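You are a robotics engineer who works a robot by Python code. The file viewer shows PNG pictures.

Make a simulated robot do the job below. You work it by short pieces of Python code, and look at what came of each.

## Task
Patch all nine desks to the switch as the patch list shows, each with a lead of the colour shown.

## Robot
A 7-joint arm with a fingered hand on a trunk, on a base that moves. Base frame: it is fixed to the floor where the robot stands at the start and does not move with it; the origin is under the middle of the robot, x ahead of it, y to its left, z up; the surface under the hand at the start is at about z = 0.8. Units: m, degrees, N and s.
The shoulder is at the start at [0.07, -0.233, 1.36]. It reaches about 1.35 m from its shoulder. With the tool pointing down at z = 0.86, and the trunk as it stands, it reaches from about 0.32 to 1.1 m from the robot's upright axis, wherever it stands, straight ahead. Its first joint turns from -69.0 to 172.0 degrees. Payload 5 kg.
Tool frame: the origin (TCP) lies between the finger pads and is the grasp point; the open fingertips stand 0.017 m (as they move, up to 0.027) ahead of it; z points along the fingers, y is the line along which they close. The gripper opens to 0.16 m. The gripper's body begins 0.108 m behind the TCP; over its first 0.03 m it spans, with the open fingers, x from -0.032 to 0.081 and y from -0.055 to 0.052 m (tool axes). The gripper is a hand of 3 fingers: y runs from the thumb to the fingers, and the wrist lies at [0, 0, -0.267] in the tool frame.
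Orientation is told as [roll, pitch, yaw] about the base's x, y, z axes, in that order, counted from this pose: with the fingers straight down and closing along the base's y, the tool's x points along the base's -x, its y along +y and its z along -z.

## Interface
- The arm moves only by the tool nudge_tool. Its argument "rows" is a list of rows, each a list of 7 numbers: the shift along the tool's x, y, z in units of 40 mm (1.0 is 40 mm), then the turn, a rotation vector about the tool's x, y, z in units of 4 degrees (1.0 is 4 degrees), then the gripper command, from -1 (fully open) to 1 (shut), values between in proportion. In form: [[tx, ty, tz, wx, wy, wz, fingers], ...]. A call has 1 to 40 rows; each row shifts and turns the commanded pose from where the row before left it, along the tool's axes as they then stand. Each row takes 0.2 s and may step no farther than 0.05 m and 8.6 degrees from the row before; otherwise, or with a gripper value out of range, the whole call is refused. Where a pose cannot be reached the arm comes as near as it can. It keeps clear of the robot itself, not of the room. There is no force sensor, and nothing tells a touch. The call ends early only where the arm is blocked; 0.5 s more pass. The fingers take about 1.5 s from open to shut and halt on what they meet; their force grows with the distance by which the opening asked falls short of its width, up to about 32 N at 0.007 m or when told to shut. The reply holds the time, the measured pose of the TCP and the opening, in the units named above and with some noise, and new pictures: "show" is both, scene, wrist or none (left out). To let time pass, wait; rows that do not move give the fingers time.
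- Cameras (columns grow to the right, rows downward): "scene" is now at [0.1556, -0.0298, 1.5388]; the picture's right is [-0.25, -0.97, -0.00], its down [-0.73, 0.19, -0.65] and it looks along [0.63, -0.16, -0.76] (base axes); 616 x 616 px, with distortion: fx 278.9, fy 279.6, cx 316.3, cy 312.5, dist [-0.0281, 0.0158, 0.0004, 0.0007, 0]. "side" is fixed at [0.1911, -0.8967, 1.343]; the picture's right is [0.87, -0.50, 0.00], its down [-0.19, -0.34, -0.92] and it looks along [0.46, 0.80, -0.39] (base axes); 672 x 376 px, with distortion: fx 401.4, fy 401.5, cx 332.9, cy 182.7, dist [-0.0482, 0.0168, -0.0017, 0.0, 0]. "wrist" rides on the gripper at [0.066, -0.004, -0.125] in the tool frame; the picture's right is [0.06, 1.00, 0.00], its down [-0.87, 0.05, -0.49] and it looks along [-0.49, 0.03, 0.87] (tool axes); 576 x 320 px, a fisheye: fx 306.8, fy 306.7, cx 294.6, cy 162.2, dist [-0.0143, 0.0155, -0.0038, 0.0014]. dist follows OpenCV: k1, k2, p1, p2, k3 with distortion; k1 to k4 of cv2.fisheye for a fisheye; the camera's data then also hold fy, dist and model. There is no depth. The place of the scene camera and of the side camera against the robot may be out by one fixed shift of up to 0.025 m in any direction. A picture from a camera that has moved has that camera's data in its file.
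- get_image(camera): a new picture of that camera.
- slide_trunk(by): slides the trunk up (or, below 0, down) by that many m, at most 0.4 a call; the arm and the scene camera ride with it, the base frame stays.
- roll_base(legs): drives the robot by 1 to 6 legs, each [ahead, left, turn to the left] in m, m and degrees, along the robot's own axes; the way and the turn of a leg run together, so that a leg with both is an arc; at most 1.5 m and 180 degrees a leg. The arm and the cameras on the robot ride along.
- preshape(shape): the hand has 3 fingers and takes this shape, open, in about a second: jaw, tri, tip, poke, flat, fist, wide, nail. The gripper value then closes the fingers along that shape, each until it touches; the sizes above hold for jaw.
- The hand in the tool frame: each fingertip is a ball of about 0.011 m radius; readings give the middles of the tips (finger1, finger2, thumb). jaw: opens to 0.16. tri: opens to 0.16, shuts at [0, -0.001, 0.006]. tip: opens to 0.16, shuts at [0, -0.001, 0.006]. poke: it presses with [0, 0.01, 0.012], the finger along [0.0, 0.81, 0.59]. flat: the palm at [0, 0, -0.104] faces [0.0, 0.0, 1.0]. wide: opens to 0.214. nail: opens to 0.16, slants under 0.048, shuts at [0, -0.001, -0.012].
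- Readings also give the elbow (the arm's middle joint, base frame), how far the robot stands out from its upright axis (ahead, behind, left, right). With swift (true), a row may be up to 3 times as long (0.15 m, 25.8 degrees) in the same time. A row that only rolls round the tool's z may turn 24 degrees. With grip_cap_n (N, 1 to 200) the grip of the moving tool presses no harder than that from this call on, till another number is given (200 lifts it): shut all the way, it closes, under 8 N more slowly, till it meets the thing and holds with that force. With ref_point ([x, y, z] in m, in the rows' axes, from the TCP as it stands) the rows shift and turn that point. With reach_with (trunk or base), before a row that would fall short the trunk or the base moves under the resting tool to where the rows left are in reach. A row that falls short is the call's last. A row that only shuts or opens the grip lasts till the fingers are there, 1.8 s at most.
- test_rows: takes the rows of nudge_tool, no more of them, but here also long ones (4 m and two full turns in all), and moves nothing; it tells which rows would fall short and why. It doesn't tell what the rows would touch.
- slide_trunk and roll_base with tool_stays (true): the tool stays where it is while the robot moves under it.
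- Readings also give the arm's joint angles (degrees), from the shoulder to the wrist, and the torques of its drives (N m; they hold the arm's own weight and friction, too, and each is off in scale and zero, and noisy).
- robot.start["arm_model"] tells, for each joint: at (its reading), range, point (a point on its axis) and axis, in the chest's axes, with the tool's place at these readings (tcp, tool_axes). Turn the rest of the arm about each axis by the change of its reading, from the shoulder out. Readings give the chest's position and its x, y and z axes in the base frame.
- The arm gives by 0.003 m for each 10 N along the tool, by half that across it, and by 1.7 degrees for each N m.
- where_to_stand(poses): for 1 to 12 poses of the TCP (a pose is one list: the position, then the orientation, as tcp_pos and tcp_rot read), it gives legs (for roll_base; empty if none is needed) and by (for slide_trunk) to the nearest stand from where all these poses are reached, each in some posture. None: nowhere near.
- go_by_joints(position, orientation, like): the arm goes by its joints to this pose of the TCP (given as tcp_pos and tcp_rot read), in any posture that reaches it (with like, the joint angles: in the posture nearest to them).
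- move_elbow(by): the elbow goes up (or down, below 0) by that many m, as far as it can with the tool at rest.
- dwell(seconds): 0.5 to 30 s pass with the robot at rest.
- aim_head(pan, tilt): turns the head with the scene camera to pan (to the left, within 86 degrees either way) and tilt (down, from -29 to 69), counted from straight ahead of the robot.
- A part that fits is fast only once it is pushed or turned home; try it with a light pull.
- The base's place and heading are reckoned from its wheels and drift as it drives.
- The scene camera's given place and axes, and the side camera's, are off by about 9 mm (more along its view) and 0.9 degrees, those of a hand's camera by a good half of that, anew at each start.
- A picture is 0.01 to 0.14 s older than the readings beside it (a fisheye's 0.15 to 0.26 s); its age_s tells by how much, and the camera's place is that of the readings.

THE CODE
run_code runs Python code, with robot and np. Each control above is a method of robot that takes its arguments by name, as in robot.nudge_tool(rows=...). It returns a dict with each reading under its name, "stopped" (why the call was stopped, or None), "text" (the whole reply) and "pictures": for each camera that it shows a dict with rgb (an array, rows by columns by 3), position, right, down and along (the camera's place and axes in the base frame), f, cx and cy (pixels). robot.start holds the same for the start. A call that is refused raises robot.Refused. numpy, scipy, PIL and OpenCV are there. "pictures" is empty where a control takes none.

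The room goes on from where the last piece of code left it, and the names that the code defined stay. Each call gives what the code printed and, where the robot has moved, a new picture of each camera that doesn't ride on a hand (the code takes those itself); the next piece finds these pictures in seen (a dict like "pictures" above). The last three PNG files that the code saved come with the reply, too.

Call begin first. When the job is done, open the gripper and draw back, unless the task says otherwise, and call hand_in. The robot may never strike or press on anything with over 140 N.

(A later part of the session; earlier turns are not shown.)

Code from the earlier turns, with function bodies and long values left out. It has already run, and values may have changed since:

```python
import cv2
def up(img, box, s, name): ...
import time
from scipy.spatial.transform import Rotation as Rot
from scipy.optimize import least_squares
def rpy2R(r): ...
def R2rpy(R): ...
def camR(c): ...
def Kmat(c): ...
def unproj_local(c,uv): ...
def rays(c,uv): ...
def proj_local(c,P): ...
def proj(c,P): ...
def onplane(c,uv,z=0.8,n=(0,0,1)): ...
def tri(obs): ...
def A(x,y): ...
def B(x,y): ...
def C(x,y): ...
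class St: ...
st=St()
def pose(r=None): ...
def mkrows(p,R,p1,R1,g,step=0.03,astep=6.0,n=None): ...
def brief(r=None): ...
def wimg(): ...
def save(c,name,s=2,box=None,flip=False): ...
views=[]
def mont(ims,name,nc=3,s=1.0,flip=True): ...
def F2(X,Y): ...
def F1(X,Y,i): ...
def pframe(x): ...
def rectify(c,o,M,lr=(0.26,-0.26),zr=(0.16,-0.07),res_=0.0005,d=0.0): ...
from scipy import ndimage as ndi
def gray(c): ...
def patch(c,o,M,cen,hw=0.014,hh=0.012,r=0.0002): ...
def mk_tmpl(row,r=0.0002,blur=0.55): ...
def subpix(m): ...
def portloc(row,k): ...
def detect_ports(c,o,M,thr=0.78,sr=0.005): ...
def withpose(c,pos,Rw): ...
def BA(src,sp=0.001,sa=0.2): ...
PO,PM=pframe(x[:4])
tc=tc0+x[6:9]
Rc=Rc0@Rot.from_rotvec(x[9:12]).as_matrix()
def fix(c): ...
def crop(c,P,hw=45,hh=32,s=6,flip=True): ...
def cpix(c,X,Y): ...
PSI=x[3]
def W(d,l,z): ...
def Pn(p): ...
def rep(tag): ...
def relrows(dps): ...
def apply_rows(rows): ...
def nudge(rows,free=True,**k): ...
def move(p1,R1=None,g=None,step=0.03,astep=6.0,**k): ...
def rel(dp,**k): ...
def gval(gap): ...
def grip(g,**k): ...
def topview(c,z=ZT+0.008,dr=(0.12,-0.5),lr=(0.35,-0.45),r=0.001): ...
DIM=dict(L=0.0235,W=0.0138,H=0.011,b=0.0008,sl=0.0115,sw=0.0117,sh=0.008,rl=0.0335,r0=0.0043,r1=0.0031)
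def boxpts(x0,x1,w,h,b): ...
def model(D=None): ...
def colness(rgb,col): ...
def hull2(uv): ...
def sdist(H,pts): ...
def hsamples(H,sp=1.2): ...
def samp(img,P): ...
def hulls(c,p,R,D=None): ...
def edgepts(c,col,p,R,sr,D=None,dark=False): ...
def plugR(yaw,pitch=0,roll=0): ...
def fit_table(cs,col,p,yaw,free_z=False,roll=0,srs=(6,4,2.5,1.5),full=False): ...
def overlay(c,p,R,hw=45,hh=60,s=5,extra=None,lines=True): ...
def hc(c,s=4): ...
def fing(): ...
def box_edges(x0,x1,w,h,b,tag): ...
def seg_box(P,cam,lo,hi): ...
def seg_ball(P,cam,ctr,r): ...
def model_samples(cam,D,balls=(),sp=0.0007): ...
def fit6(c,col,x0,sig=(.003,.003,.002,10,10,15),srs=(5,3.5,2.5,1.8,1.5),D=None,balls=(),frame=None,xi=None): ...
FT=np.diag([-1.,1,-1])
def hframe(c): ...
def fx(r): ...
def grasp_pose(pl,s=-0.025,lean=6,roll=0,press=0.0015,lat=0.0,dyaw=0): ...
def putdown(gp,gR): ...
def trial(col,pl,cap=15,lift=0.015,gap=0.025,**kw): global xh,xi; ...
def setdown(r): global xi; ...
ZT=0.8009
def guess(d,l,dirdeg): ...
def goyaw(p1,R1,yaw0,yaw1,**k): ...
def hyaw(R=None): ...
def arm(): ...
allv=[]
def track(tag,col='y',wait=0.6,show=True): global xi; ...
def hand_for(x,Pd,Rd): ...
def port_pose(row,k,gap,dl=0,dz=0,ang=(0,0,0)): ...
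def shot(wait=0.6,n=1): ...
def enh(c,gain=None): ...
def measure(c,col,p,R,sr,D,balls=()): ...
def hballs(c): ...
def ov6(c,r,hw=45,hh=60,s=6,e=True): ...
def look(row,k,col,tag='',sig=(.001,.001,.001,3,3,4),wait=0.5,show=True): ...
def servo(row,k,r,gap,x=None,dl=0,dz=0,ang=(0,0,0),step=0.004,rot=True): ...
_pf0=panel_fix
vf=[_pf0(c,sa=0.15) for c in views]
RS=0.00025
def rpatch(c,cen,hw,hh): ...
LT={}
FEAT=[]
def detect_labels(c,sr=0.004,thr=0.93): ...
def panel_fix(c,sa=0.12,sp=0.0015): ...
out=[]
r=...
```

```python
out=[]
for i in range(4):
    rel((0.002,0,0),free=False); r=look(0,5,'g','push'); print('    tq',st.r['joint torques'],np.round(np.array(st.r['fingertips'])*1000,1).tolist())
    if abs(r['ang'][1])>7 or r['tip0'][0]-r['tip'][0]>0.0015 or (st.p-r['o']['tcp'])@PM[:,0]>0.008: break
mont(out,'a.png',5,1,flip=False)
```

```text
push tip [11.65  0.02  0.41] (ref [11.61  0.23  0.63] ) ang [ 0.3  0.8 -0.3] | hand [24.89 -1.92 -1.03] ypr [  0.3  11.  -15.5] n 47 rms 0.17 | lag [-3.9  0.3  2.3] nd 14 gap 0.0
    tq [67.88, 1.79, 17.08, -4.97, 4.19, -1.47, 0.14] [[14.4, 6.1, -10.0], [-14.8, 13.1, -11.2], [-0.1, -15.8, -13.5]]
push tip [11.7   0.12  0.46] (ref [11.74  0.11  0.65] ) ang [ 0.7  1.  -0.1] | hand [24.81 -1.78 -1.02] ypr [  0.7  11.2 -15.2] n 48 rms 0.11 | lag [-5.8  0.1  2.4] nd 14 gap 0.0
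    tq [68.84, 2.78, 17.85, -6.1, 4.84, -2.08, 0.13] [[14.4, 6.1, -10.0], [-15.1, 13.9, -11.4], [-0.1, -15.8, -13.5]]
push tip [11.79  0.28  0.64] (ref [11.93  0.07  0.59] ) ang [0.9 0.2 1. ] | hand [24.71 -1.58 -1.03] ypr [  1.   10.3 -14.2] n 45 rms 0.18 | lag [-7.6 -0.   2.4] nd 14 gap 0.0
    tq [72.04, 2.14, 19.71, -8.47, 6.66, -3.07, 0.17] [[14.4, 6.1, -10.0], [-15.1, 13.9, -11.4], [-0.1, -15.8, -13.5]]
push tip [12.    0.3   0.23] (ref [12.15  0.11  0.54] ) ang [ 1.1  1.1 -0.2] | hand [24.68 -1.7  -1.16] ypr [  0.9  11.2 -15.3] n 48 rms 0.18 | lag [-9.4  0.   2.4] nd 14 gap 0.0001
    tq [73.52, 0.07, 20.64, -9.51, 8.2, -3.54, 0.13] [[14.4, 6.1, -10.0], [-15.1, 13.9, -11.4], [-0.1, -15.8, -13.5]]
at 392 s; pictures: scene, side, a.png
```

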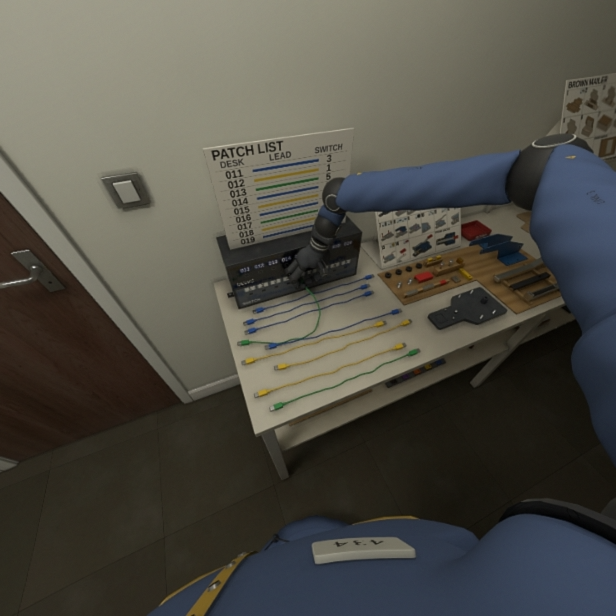

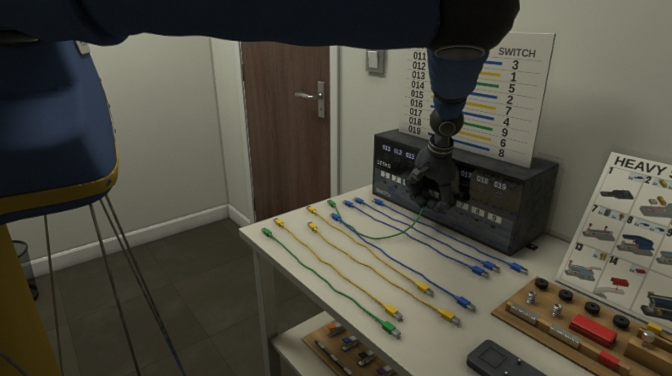

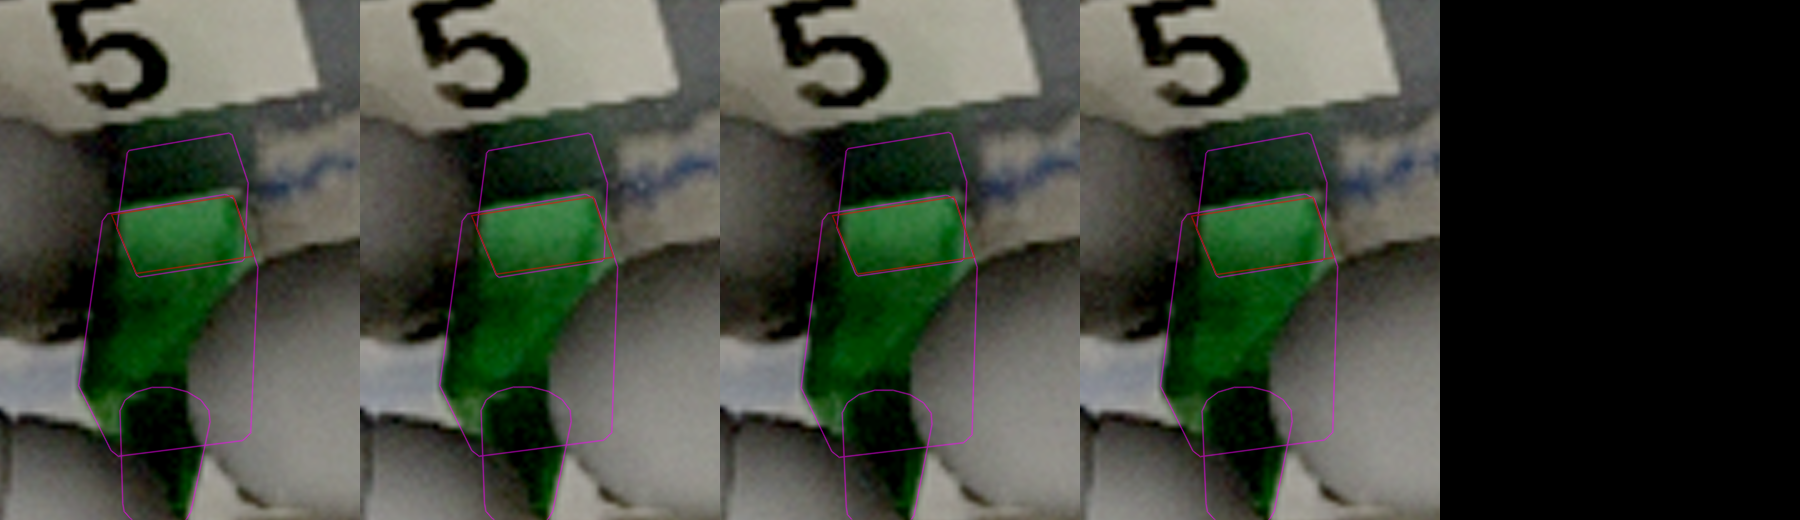

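```python
out=[]
rel((-0.0085,0,0),free=False,step=0.003); r=look(0,5,'g','relax'); print('    tq',st.r['joint torques'])
for i in range(2):
    rel((-0.0012,0,0),free=False); r=look(0,5,'g','pull'); print('    tq',st.r['joint torques'])
    if r['tip'][0]<0.0108: break
mont(out,'a.png',5,1,flip=False)
```

```text
relax tip [11.82 -0.    0.45] (ref [11.93  0.1   0.86] ) ang [0.7 1.1 0. ] | hand [24.72 -1.93 -1.17] ypr [  0.6  11.3 -15.2] n 44 rms 0.18 | lag [-1.1  0.1  2.6] nd 15 gap 0.0
    tq [63.85, 1.19, 15.87, -1.78, 2.16, 0.11, 0.14]
pull tip [11.65  0.16  0.56] (ref [11.58  0.19  1.04] ) ang [0.9 1.1 0.6] | hand [24.88 -1.91 -1.25] ypr [  0.8  11.4 -14.6] n 47 rms 0.13 | lag [-0.3  0.2  2.7] nd 15 gap 0.0
    tq [59.04, 2.14, 13.72, 1.0, 0.27, 1.14, 0.16]
pull tip [11.86  0.38  0.4 ] (ref [11.48  0.24  1.03] ) ang [ 0.9  0.5 -0.1] | hand [25.13 -1.83 -1.62] ypr [  0.9  10.8 -15.3] n 46 rms 0.21 | lag [0.8 0.3 2.7] nd 14 gap 0.0
    tq [58.19, 2.28, 13.62, 1.17, 0.03, 1.24, 0.15]
at 395 s; pictures: scene, side, a.png
```

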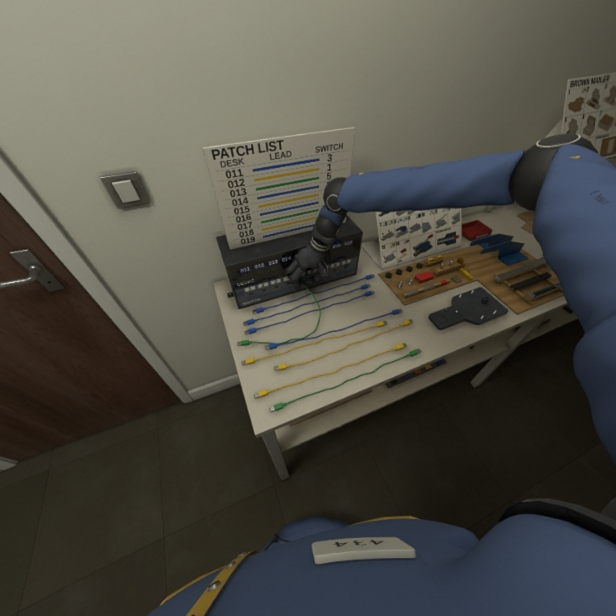

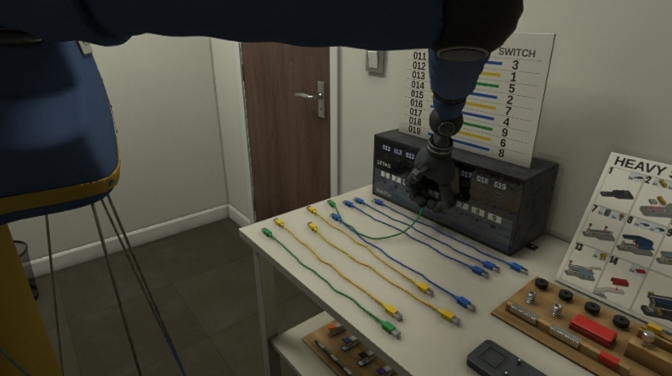

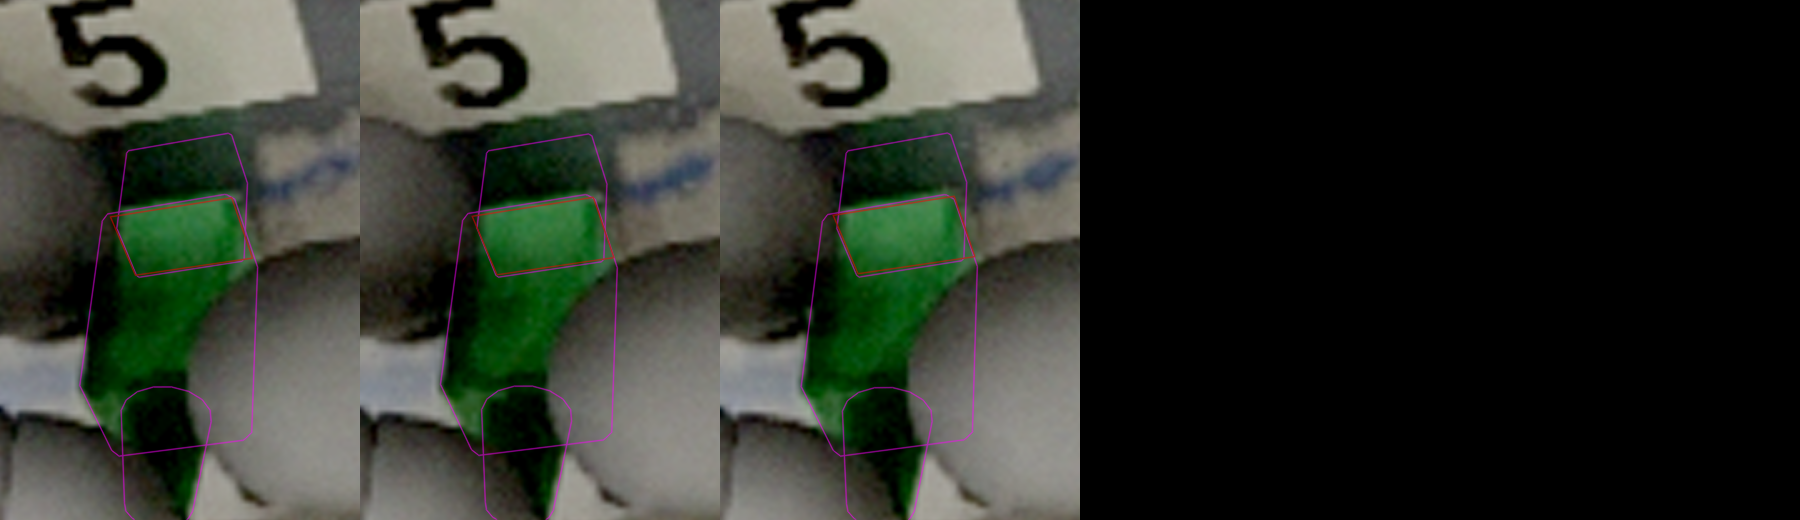

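```python
out=[]
rel((0.008,0,0),free=False,step=0.003); r=look(0,5,'g','reseat')
rel((-0.0065,0,0),free=False,step=0.003)
grip(gval(0.024),free=False); r=look(0,5,'g','open')
rel((-0.006,0,0.03),step=0.01)
rel((-0.03,0,0.02))
move(W(-0.05,0.0,0.04),[0,-5,PSI],g=gval(0.046)); c=shot(); o=panel_fix(c)
def fit_port(o,row,k,col,**kw):
    r=fit6(o,col,[-0.001,0,0,0,0,0],sig=(.003,.0006,.0006,3,3,3),frame=(PO+PM@portloc(row,k),PM),balls=hballs(o),D=dict(DIM,sl=-0.0015),srs=(3.5,2.5,1.8,1.5),**kw); return r
r=fit_port(o,0,5,'g'); print(fx(r)); out.append(ov6(o,r,36,52,5))
move(W(-0.07,-0.02,0.03),[0,-8,PSI+50],astep=8); c=shot(); o=panel_fix(c); r=fit_port(o,0,5,'g'); print(fx(r)); out.append(ov6(o,r,36,52,5))
save(enh(c),'b.png',2,flip=True)
mont(out,'a.png',5,1,flip=False)
```

```text
reseat tip [11.87  0.44  0.43] (ref [11.8   0.33  0.65] ) ang [ 1.1  0.7 -0.8] | hand [24.9  -1.76 -1.11] ypr [  1.   11.1 -15.9] n 46 rms 0.22 | lag [-6.9  0.3  2.3] nd 14 gap 0.0001
open tip [12.48  0.07  0.52] (ref [10.69  0.61  0.09] ) ang [-0.5 -0.9 -0.2] | hand [26.66 -1.99 -1.1 ] ypr [ -0.    8.9 -15.5] n 112 rms 0.15 | lag [-1.5  0.6  1.9] nd 13 gap 0.0239
[-0.01  0.43  0.07] ypr [-0.6 -1.6  0.5] n 124 rms 0.16
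[-0.28  0.11  0.53] ypr [-2.1 -2.1  0. ] n 139 rms 0.19
at 405 s; pictures: scene, side, b.png, a.png
```

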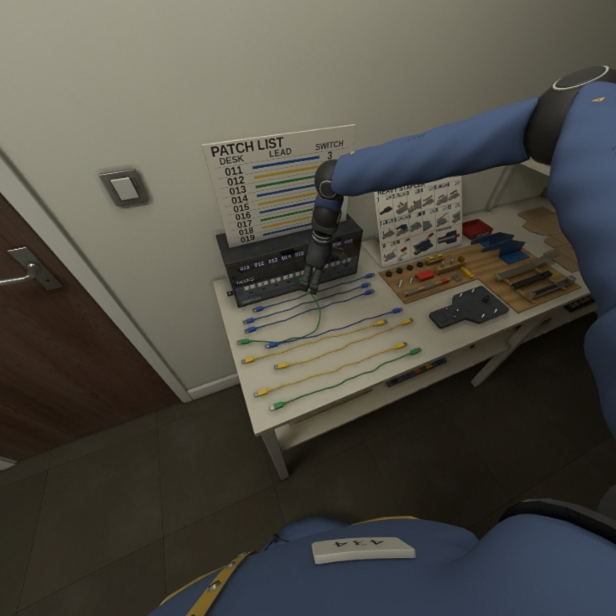

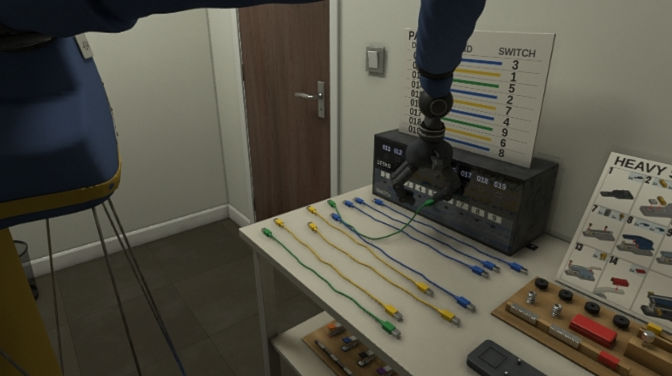

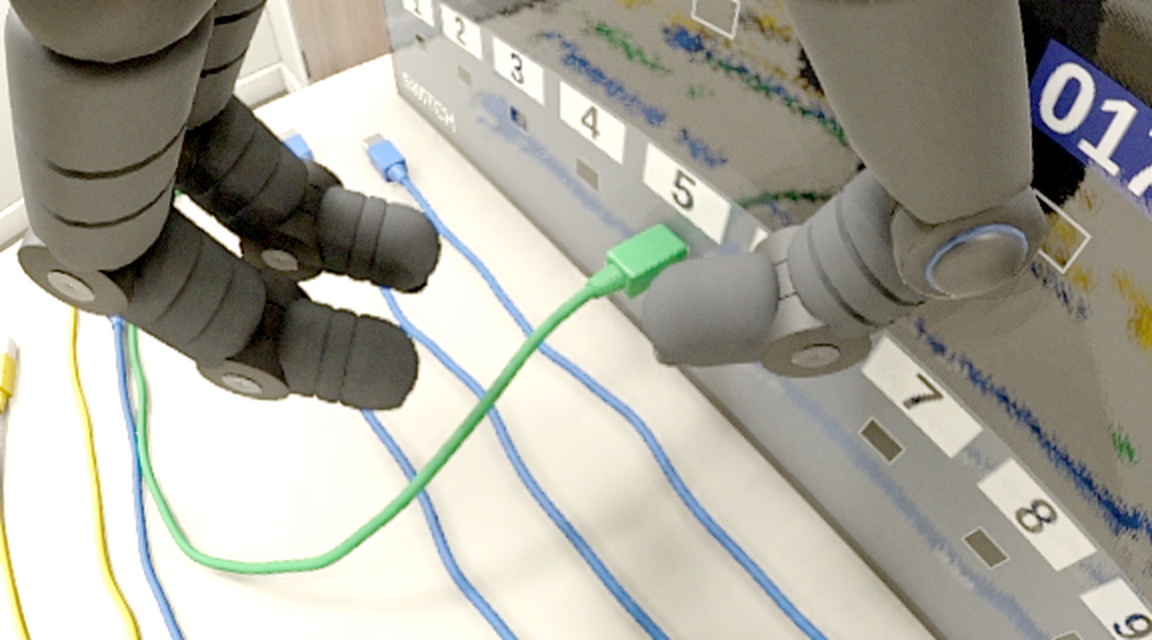

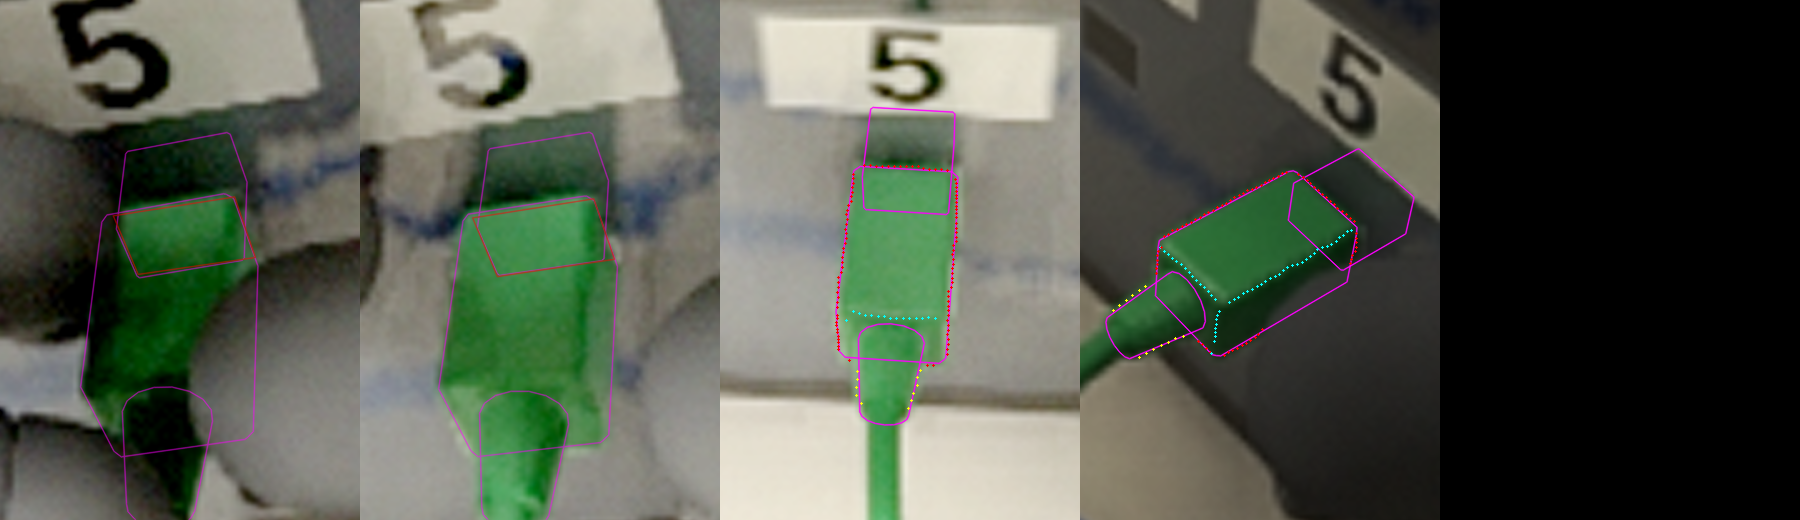

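```python
move(W(-0.15,0.0,0.08),[0,-5,PSI],astep=8,g=-1)
# finger mask of the open hand
m=np.ones((320,576),np.uint8)
cv2.fillPoly(m,[np.array([(62,320),(62,190),(85,120),(120,110),(160,125),(160,215),(200,320)]),np.array([(435,320),(435,160),(450,105),(490,105),(576,160),(576,320)])],0)
OPENMASK=ndi.distance_transform_edt(np.pad(m,1))[1:-1,1:-1].astype(np.float32)
def mosaic(cs,z=None,dr=(0.03,-0.47),lr=(0.33,-0.40),r=0.0005,grid=True):
    z=ZT+0.006 if z is None else z
    D_=np.arange(dr[0],dr[1],-r);L=np.arange(lr[0],lr[1],-r); LL,DD=np.meshgrid(L,D_)
    P=PO+np.c_[DD.ravel(),LL.ravel(),np.full(LL.size,z-PO[2])]@PM.T; acc=0;ws=0
    for c in cs:
        uv=proj(c,P).astype(np.float32).reshape(*LL.shape,2)
        im=cv2.remap(c['rgb'],uv[...,0],uv[...,1],cv2.INTER_CUBIC).astype(np.float32)
        v=P-c['position']; dist=np.linalg.norm(v,axis=1).reshape(LL.shape)
        w=np.minimum(cv2.remap(OPENMASK,uv[...,0],uv[...,1],cv2.INTER_LINEAR),4)/4*(0.3/dist)**40
        acc=acc+im*w[...,None].astype(np.float64); ws=ws+w
    im=np.clip(acc/np.maximum(ws,1e-30)[...,None],0,255).astype(np.uint8)
    if grid:
        for l in np.arange(-0.35,0.31,0.05):
            X=int((lr[0]-l)/r); cv2.line(im,(X,0),(X,12),(255,0,0),1); cv2.putText(im,'%d'%round(l*1000),(X-14,26),0,0.45,(255,0,0),1,cv2.LINE_AA)
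            for d in np.arange(-0.45,0.01,0.05): cv2.circle(im,(X,int((dr[0]-d)/r)),1,(255,0,0),-1)
        for d in np.arange(-0.45,0.01,0.05): cv2.putText(im,'%d'%round(d*1000),(2,int((dr[0]-d)/r)+4),0,0.45,(255,0,0),1,cv2.LINE_AA)
    return im
def survey(name='a.png',spots=((-0.17,0.15),(-0.31,0.15),(-0.31,-0.16),(-0.17,-0.16)),z=0.14):
    cs=[]
    if Pn(st.p)[2]<z-0.03: move(st.p+[0,0,z-Pn(st.p)[2]])
    for d,l in spots:
        goyaw(W(d,l,z),rpy2R([0,12,PSI]),hyaw(),PSI,step=0.04) if abs(hyaw()-PSI)>20 else move(W(d,l,z),[0,12,PSI],step=0.04)
        if st.g>-1: grip(-1)
        cs.append(shot())
    st.sv=cs; save(mosaic(cs),name,1)
survey()
```

```text
at 416 s; pictures: scene, side, a.png
```

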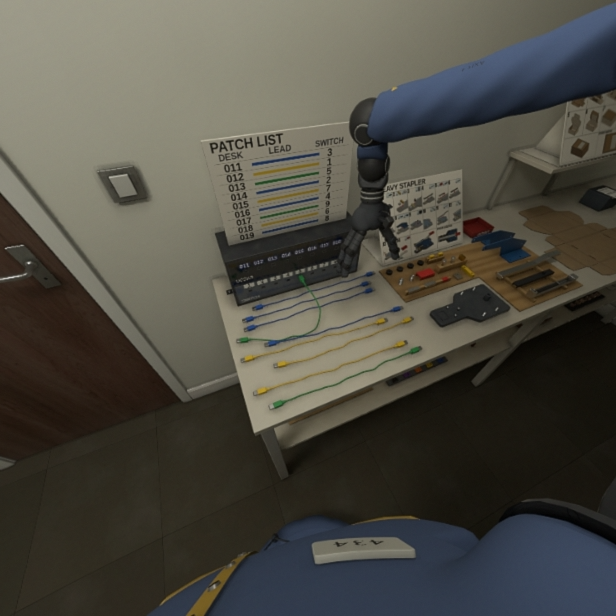

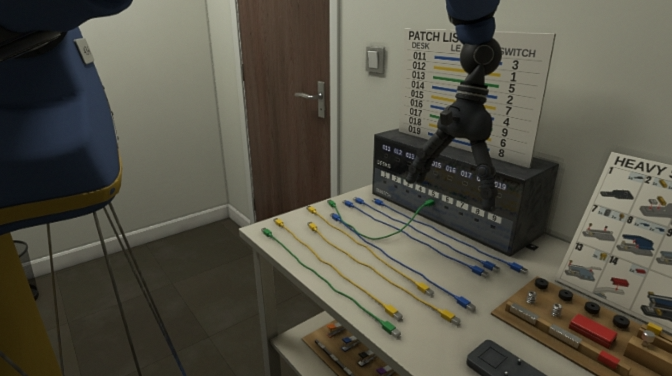

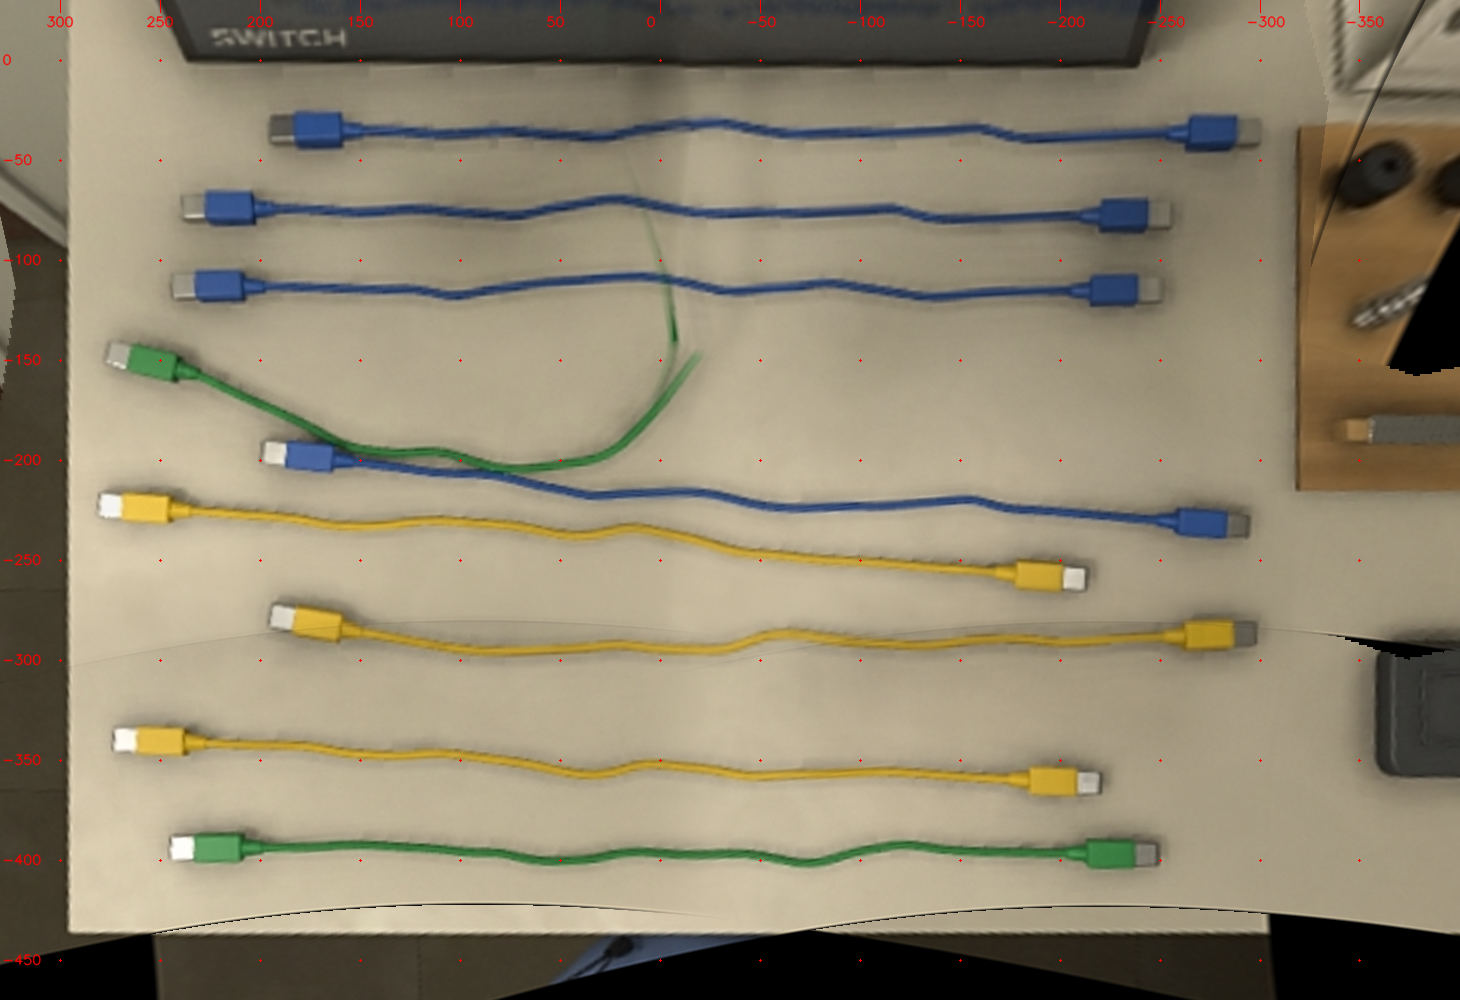

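```python
st.r=robot.preshape(shape='poke'); print(st.r['fingertips'],st.r['finger_gap'])
move(W(-0.16,-0.2,0.03),[0,-10,PSI]); c=shot(); print(st.r['fingertips'],st.r['finger_gap'])
save(c,'a.png',2,flip=True)
save(robot.get_image(camera='side')['pictures']['side'],'b.png',5,box=(390,130,560,310))
```

```text
[[0.0152, 0.0241, -0.0204], [-0.015, 0.0237, -0.0204], [-0.0007, 0.0296, -0.0176]] 0.0
[[0.0153, 0.0243, -0.0213], [-0.0149, 0.0222, -0.0212], [0.0, 0.0298, -0.0183]] 0.0
at 421 s; pictures: scene, side, a.png, b.png
```

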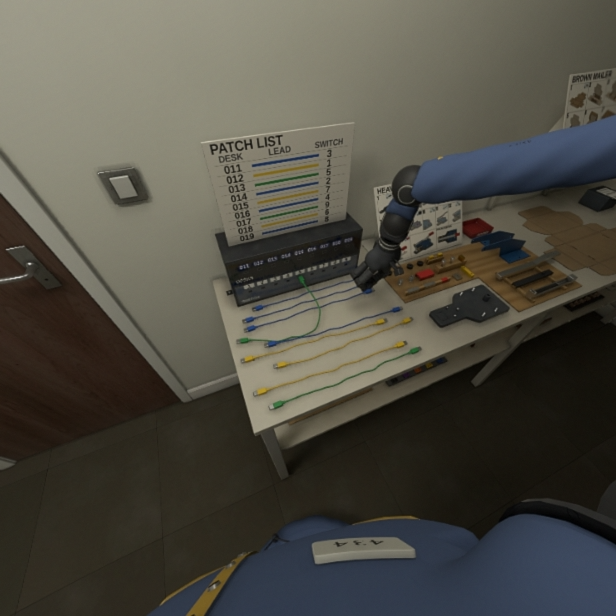

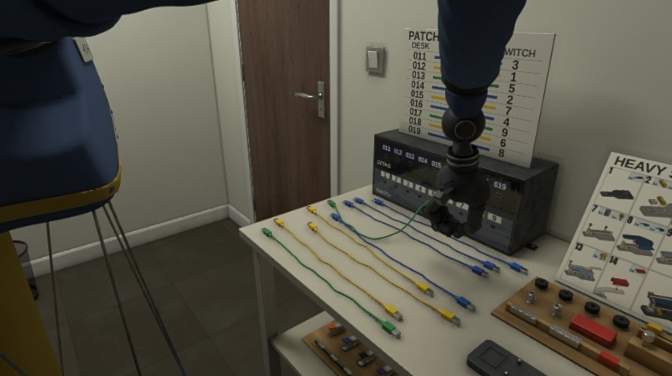

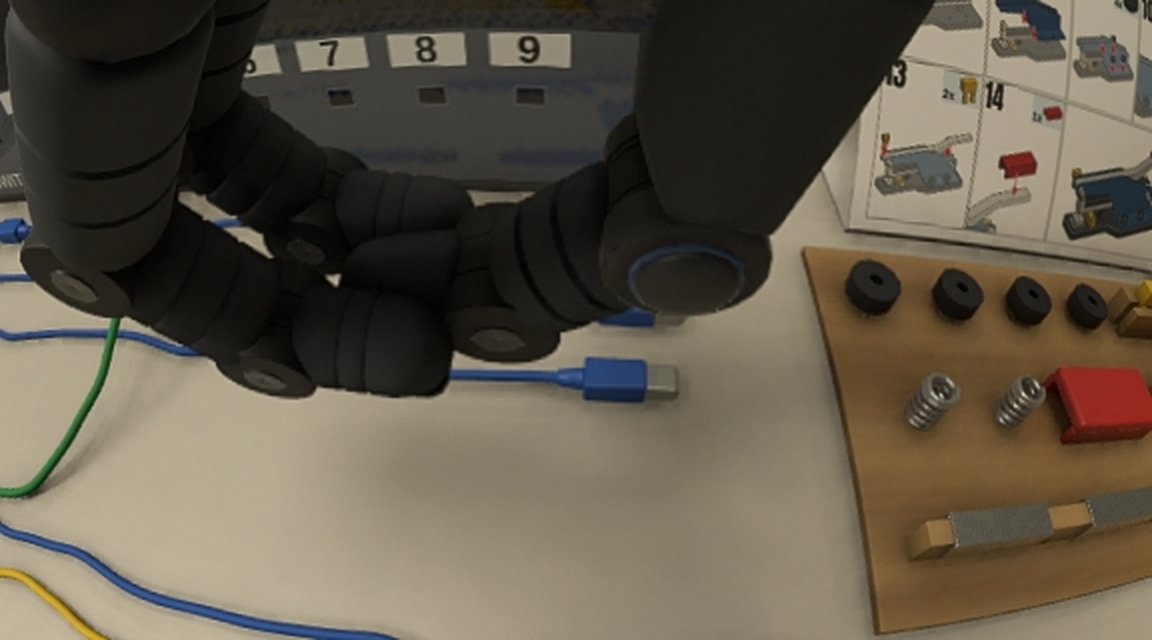

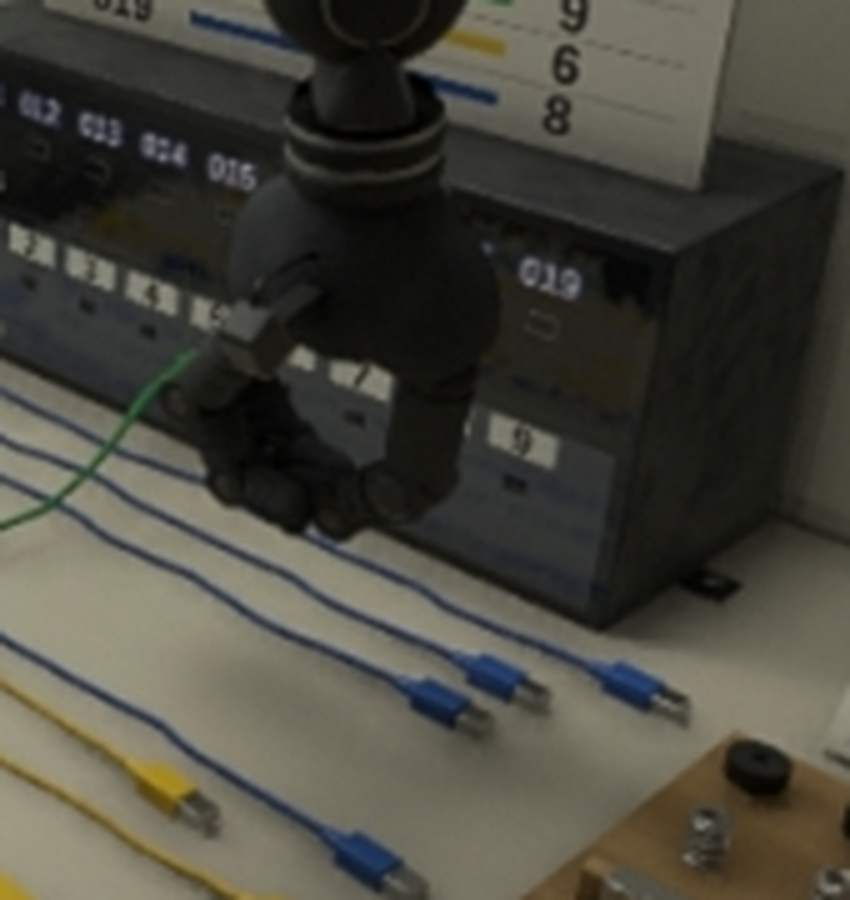

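```python
st.r=robot.preshape(shape='jaw'); st.g=-1; print(st.r['fingertips'],st.r['finger_gap'])
grip(gval(0.10)); c=shot(); print(st.r['fingertips'],st.r['finger_gap'])
TH=np.array(st.r['fingertips'][2]); TH[0]=0
def thumbpose(d,l,h,yaw=0,lean=10,roll=22):
    R=plugR(PSI+yaw)@plugR(0,-lean,0)@plugR(0,0,roll)@FT
    p=W(d,l,0); p[2]=ZT+0.012+h
    return p-R@TH,R
p1,R1=thumbpose(-0.096,-0.222,0.03); move(p1,R1); c=shot(); arm()
print([np.round(Pn(pose()[0]+pose()[1]@t),3) for t in np.array(st.r['fingertips'])])
save(c,'a.png',2,flip=True)
```

```text
[[0.0146, 0.0854, 0.0077], [-0.0149, 0.0856, 0.0077], [-0.0002, -0.087, 0.0071]] 0.157
[[0.0148, 0.0609, 0.0046], [-0.0149, 0.0601, 0.0053], [-0.0001, -0.0613, 0.0049]] 0.1001
q [95.7, 52.0, -119.0, 90.5, -45.8, 16.9, 30.4] elbow(panel) [-0.539 -0.416  0.524] tcp(panel) [-0.1007 -0.1679  0.0104] rpy [21.7, -10.2, 9.4]
[array([-0.119, -0.11 ,  0.026]), array([-0.089, -0.11 ,  0.03 ]), array([-0.096, -0.224, -0.017])]
at 426 s; pictures: scene, side, a.png
```

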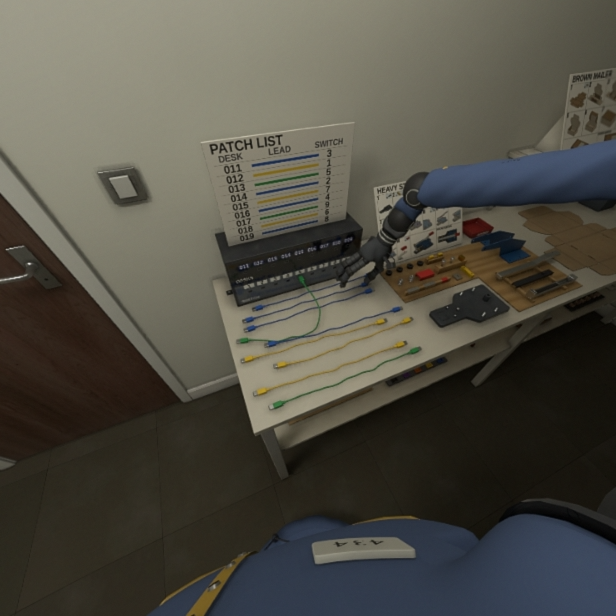

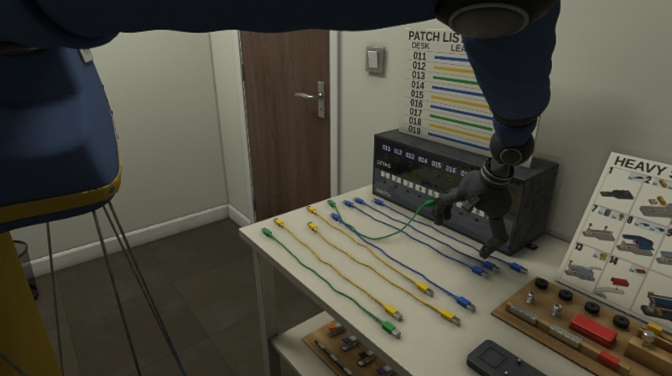

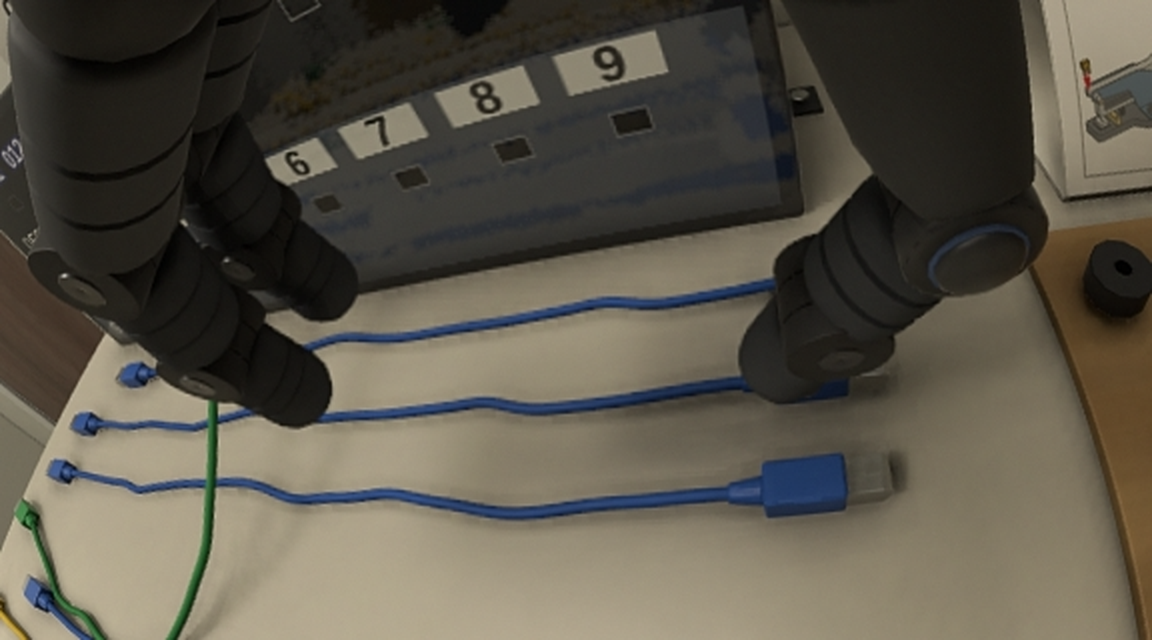

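```python
def sweep(path,h=0.001,step=0.008,up=0.03,**kw):
    move(*thumbpose(*path[0],up,**kw)); move(*thumbpose(*path[0],h,**kw),step=0.008,free=False)
    for q in path[1:]: move(*thumbpose(*q,h,**kw),step=step,free=False)
    a=np.array(path[-1]);b=np.array(path[-2]); back=a+(b-a)/np.linalg.norm(b-a)*0.004
    move(*thumbpose(*back,h,**kw),free=False); move(*thumbpose(*back,up,**kw),step=0.012)
sweep([(-0.0965,-0.220),(-0.165,-0.214)])
c=shot(); save(c,'a.png',2,flip=True)
```

```text
at 432 s; pictures: scene, side, a.png
```

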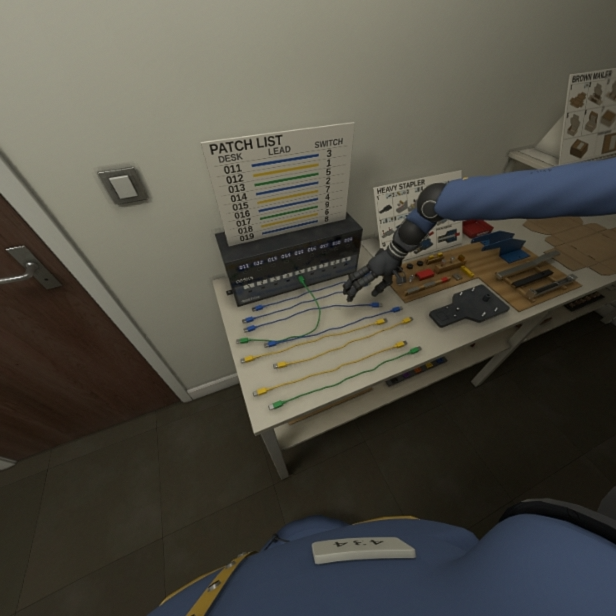

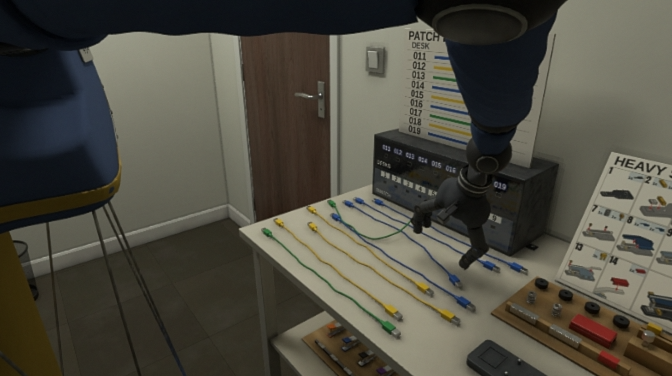

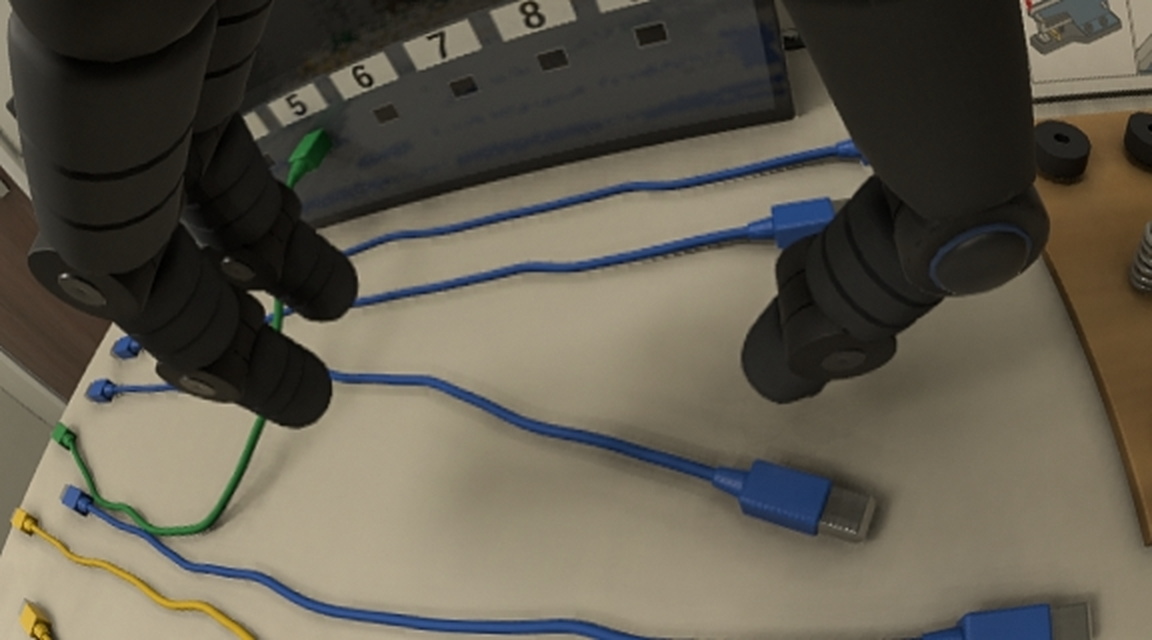

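```python
sweep([(-0.0575,-0.226),(-0.118,-0.221)])
move(*thumbpose(-0.15,-0.15,0.10)); move(*thumbpose(-0.19,0.25,0.10),step=0.04)
sweep([(-0.195,0.252),(-0.230,0.250)])
sweep([(-0.122,0.262),(-0.140,0.254),(-0.160,0.246)])
c=shot(); save(c,'b.png',2,flip=True)
survey(spots=((-0.17,0.15),(-0.17,-0.16)))
```

```text
at 463 s; pictures: scene, side, b.png, a.png
```

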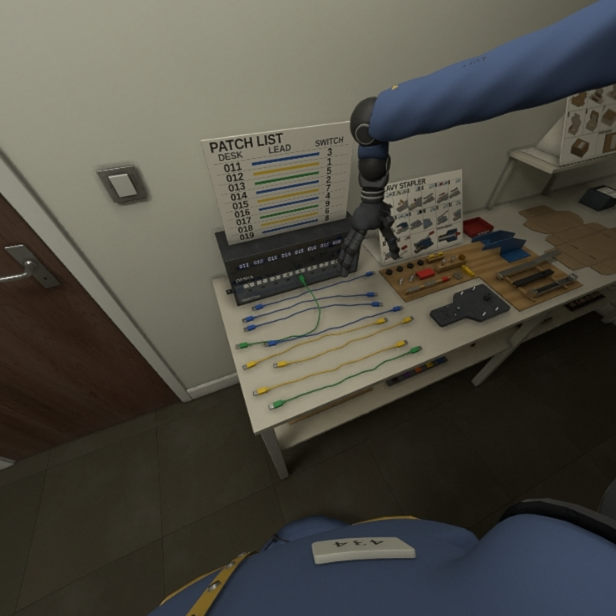

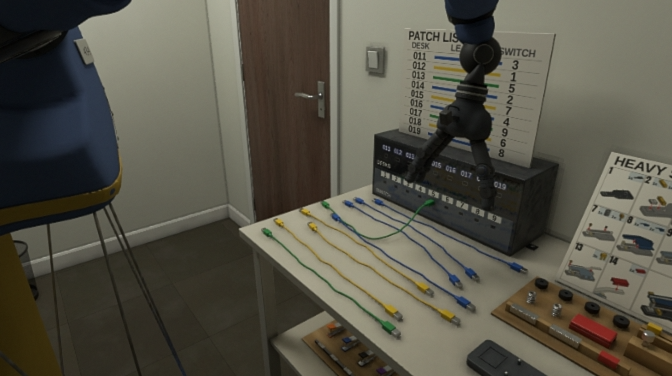

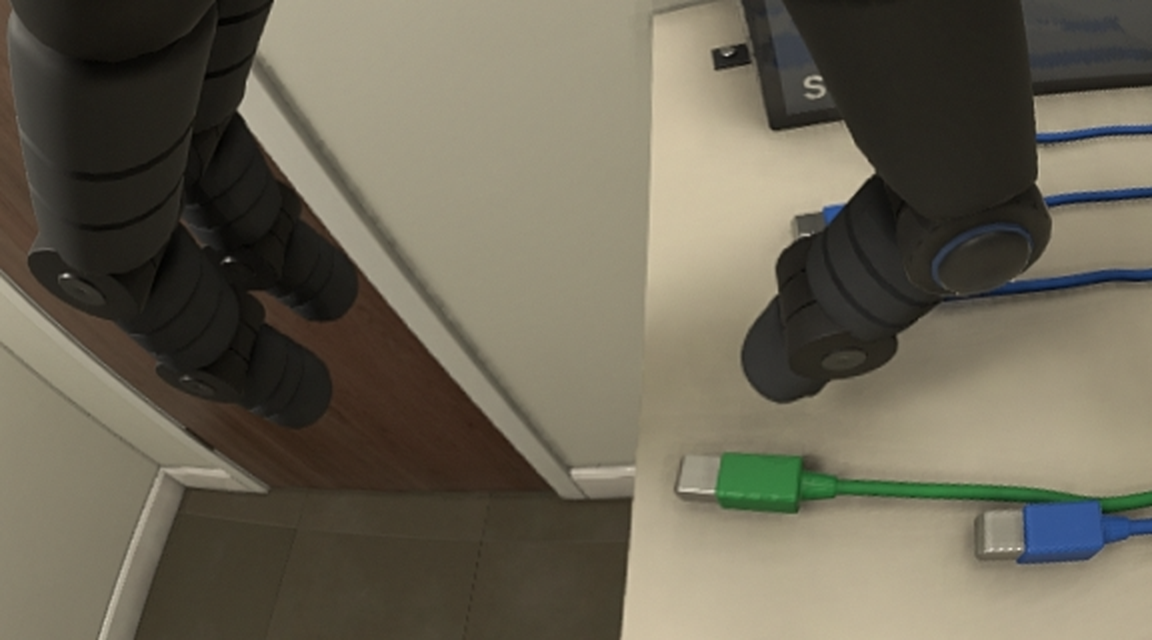

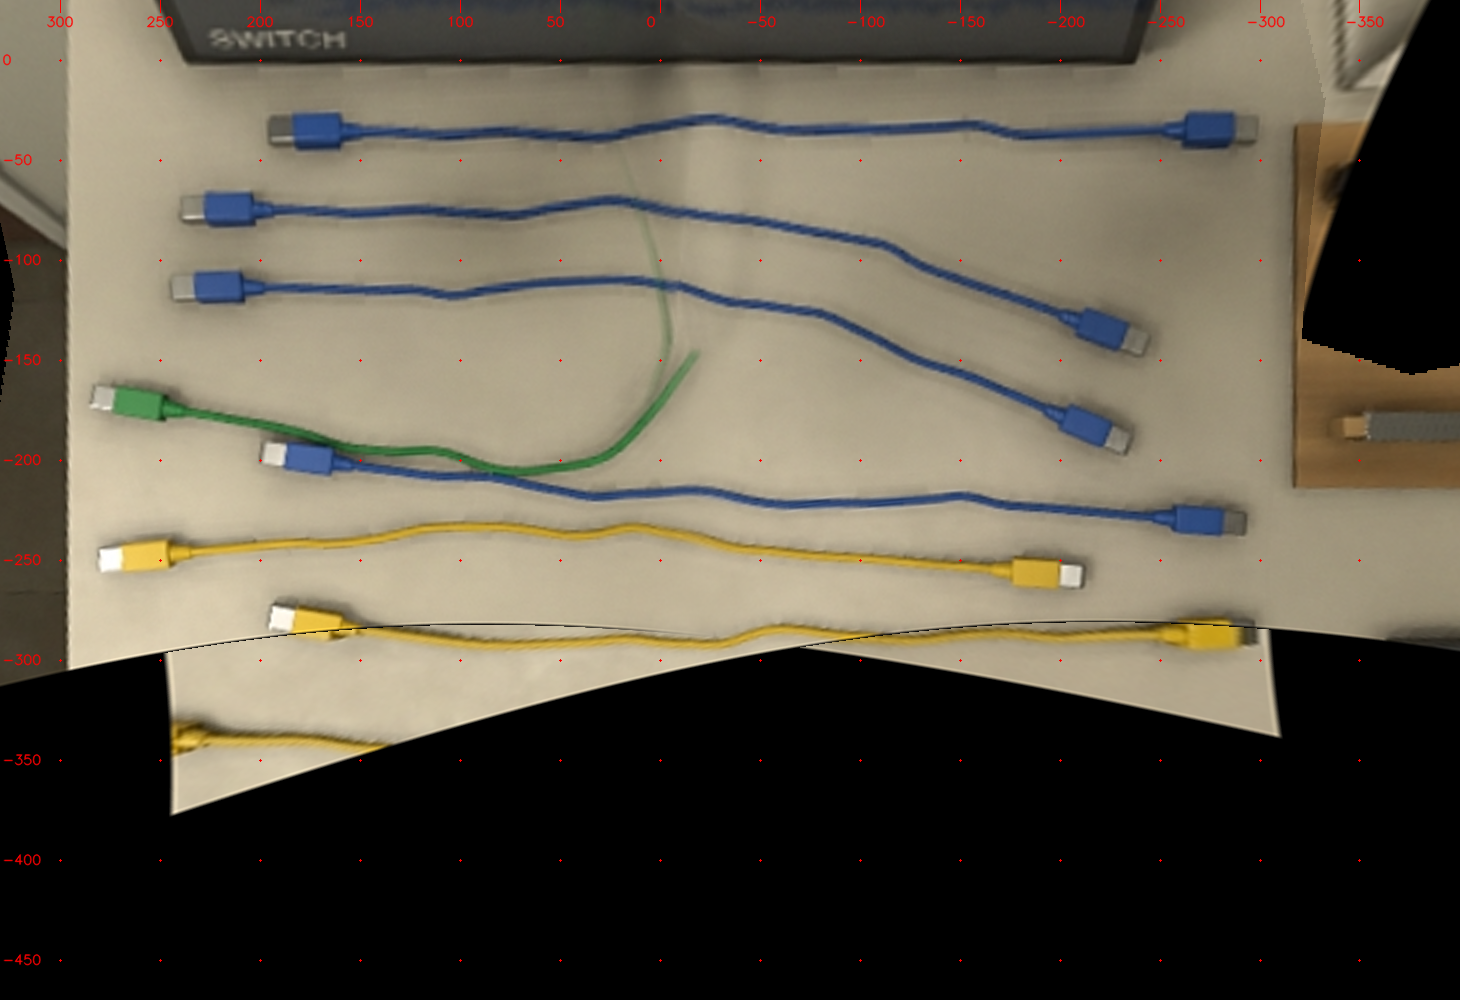

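```python
def testpath(poses):
    rows=[];p,R=st.p,st.R
    for p1,R1 in poses: rows+=mkrows(p,R,p1,R1,st.g,0.15,30); p,R=p1,R1
    print(len(rows),robot.test_rows(rows=rows)['text'][:600])
HR=lambda h,lean=0: rpy2R([0,-lean,PSI+h])
testpath([(W(-0.2,0.2,0.05),HR(0)),(W(-0.171,0.261,-0.058),HR(-99))])
testpath([(W(-0.2,0.2,0.05),HR(0)),(W(-0.171,0.261,-0.058),HR(81)),(W(-0.35,0.0,0.05),HR(180)),(W(-0.09,-0.28,-0.058),HR(275))])
print(robot.where_to_stand(poses=[[*map(float,W(-0.171,0.261,-0.058)),0,0,float(PSI-99)]])['text'])
```

```text
7 every row is in reach
fingertips at the last pose, as now bent (base frame): [[0.785, 0.087, 0.795], [0.785, 0.057, 0.795], [0.603, 0.071, 0.797]]
14 would fall short: row 12, 13, 14 (row 12: joint 3, 7 at its end (1 is at the shoulder); short by 0.005 m and 1.0 degrees; another posture of the arm reaches the last pose; with reach_with the robot looks for a place from which the rows are in reach)
fingertips at the last pose, as now bent (base frame): [[0.947, -0.412, 0.797], [0.954, -0.441, 0.797], [0.774, -0.472, 0.799]]
legs: []
by: 0.0
at 463 s; pictures: scene, side
```

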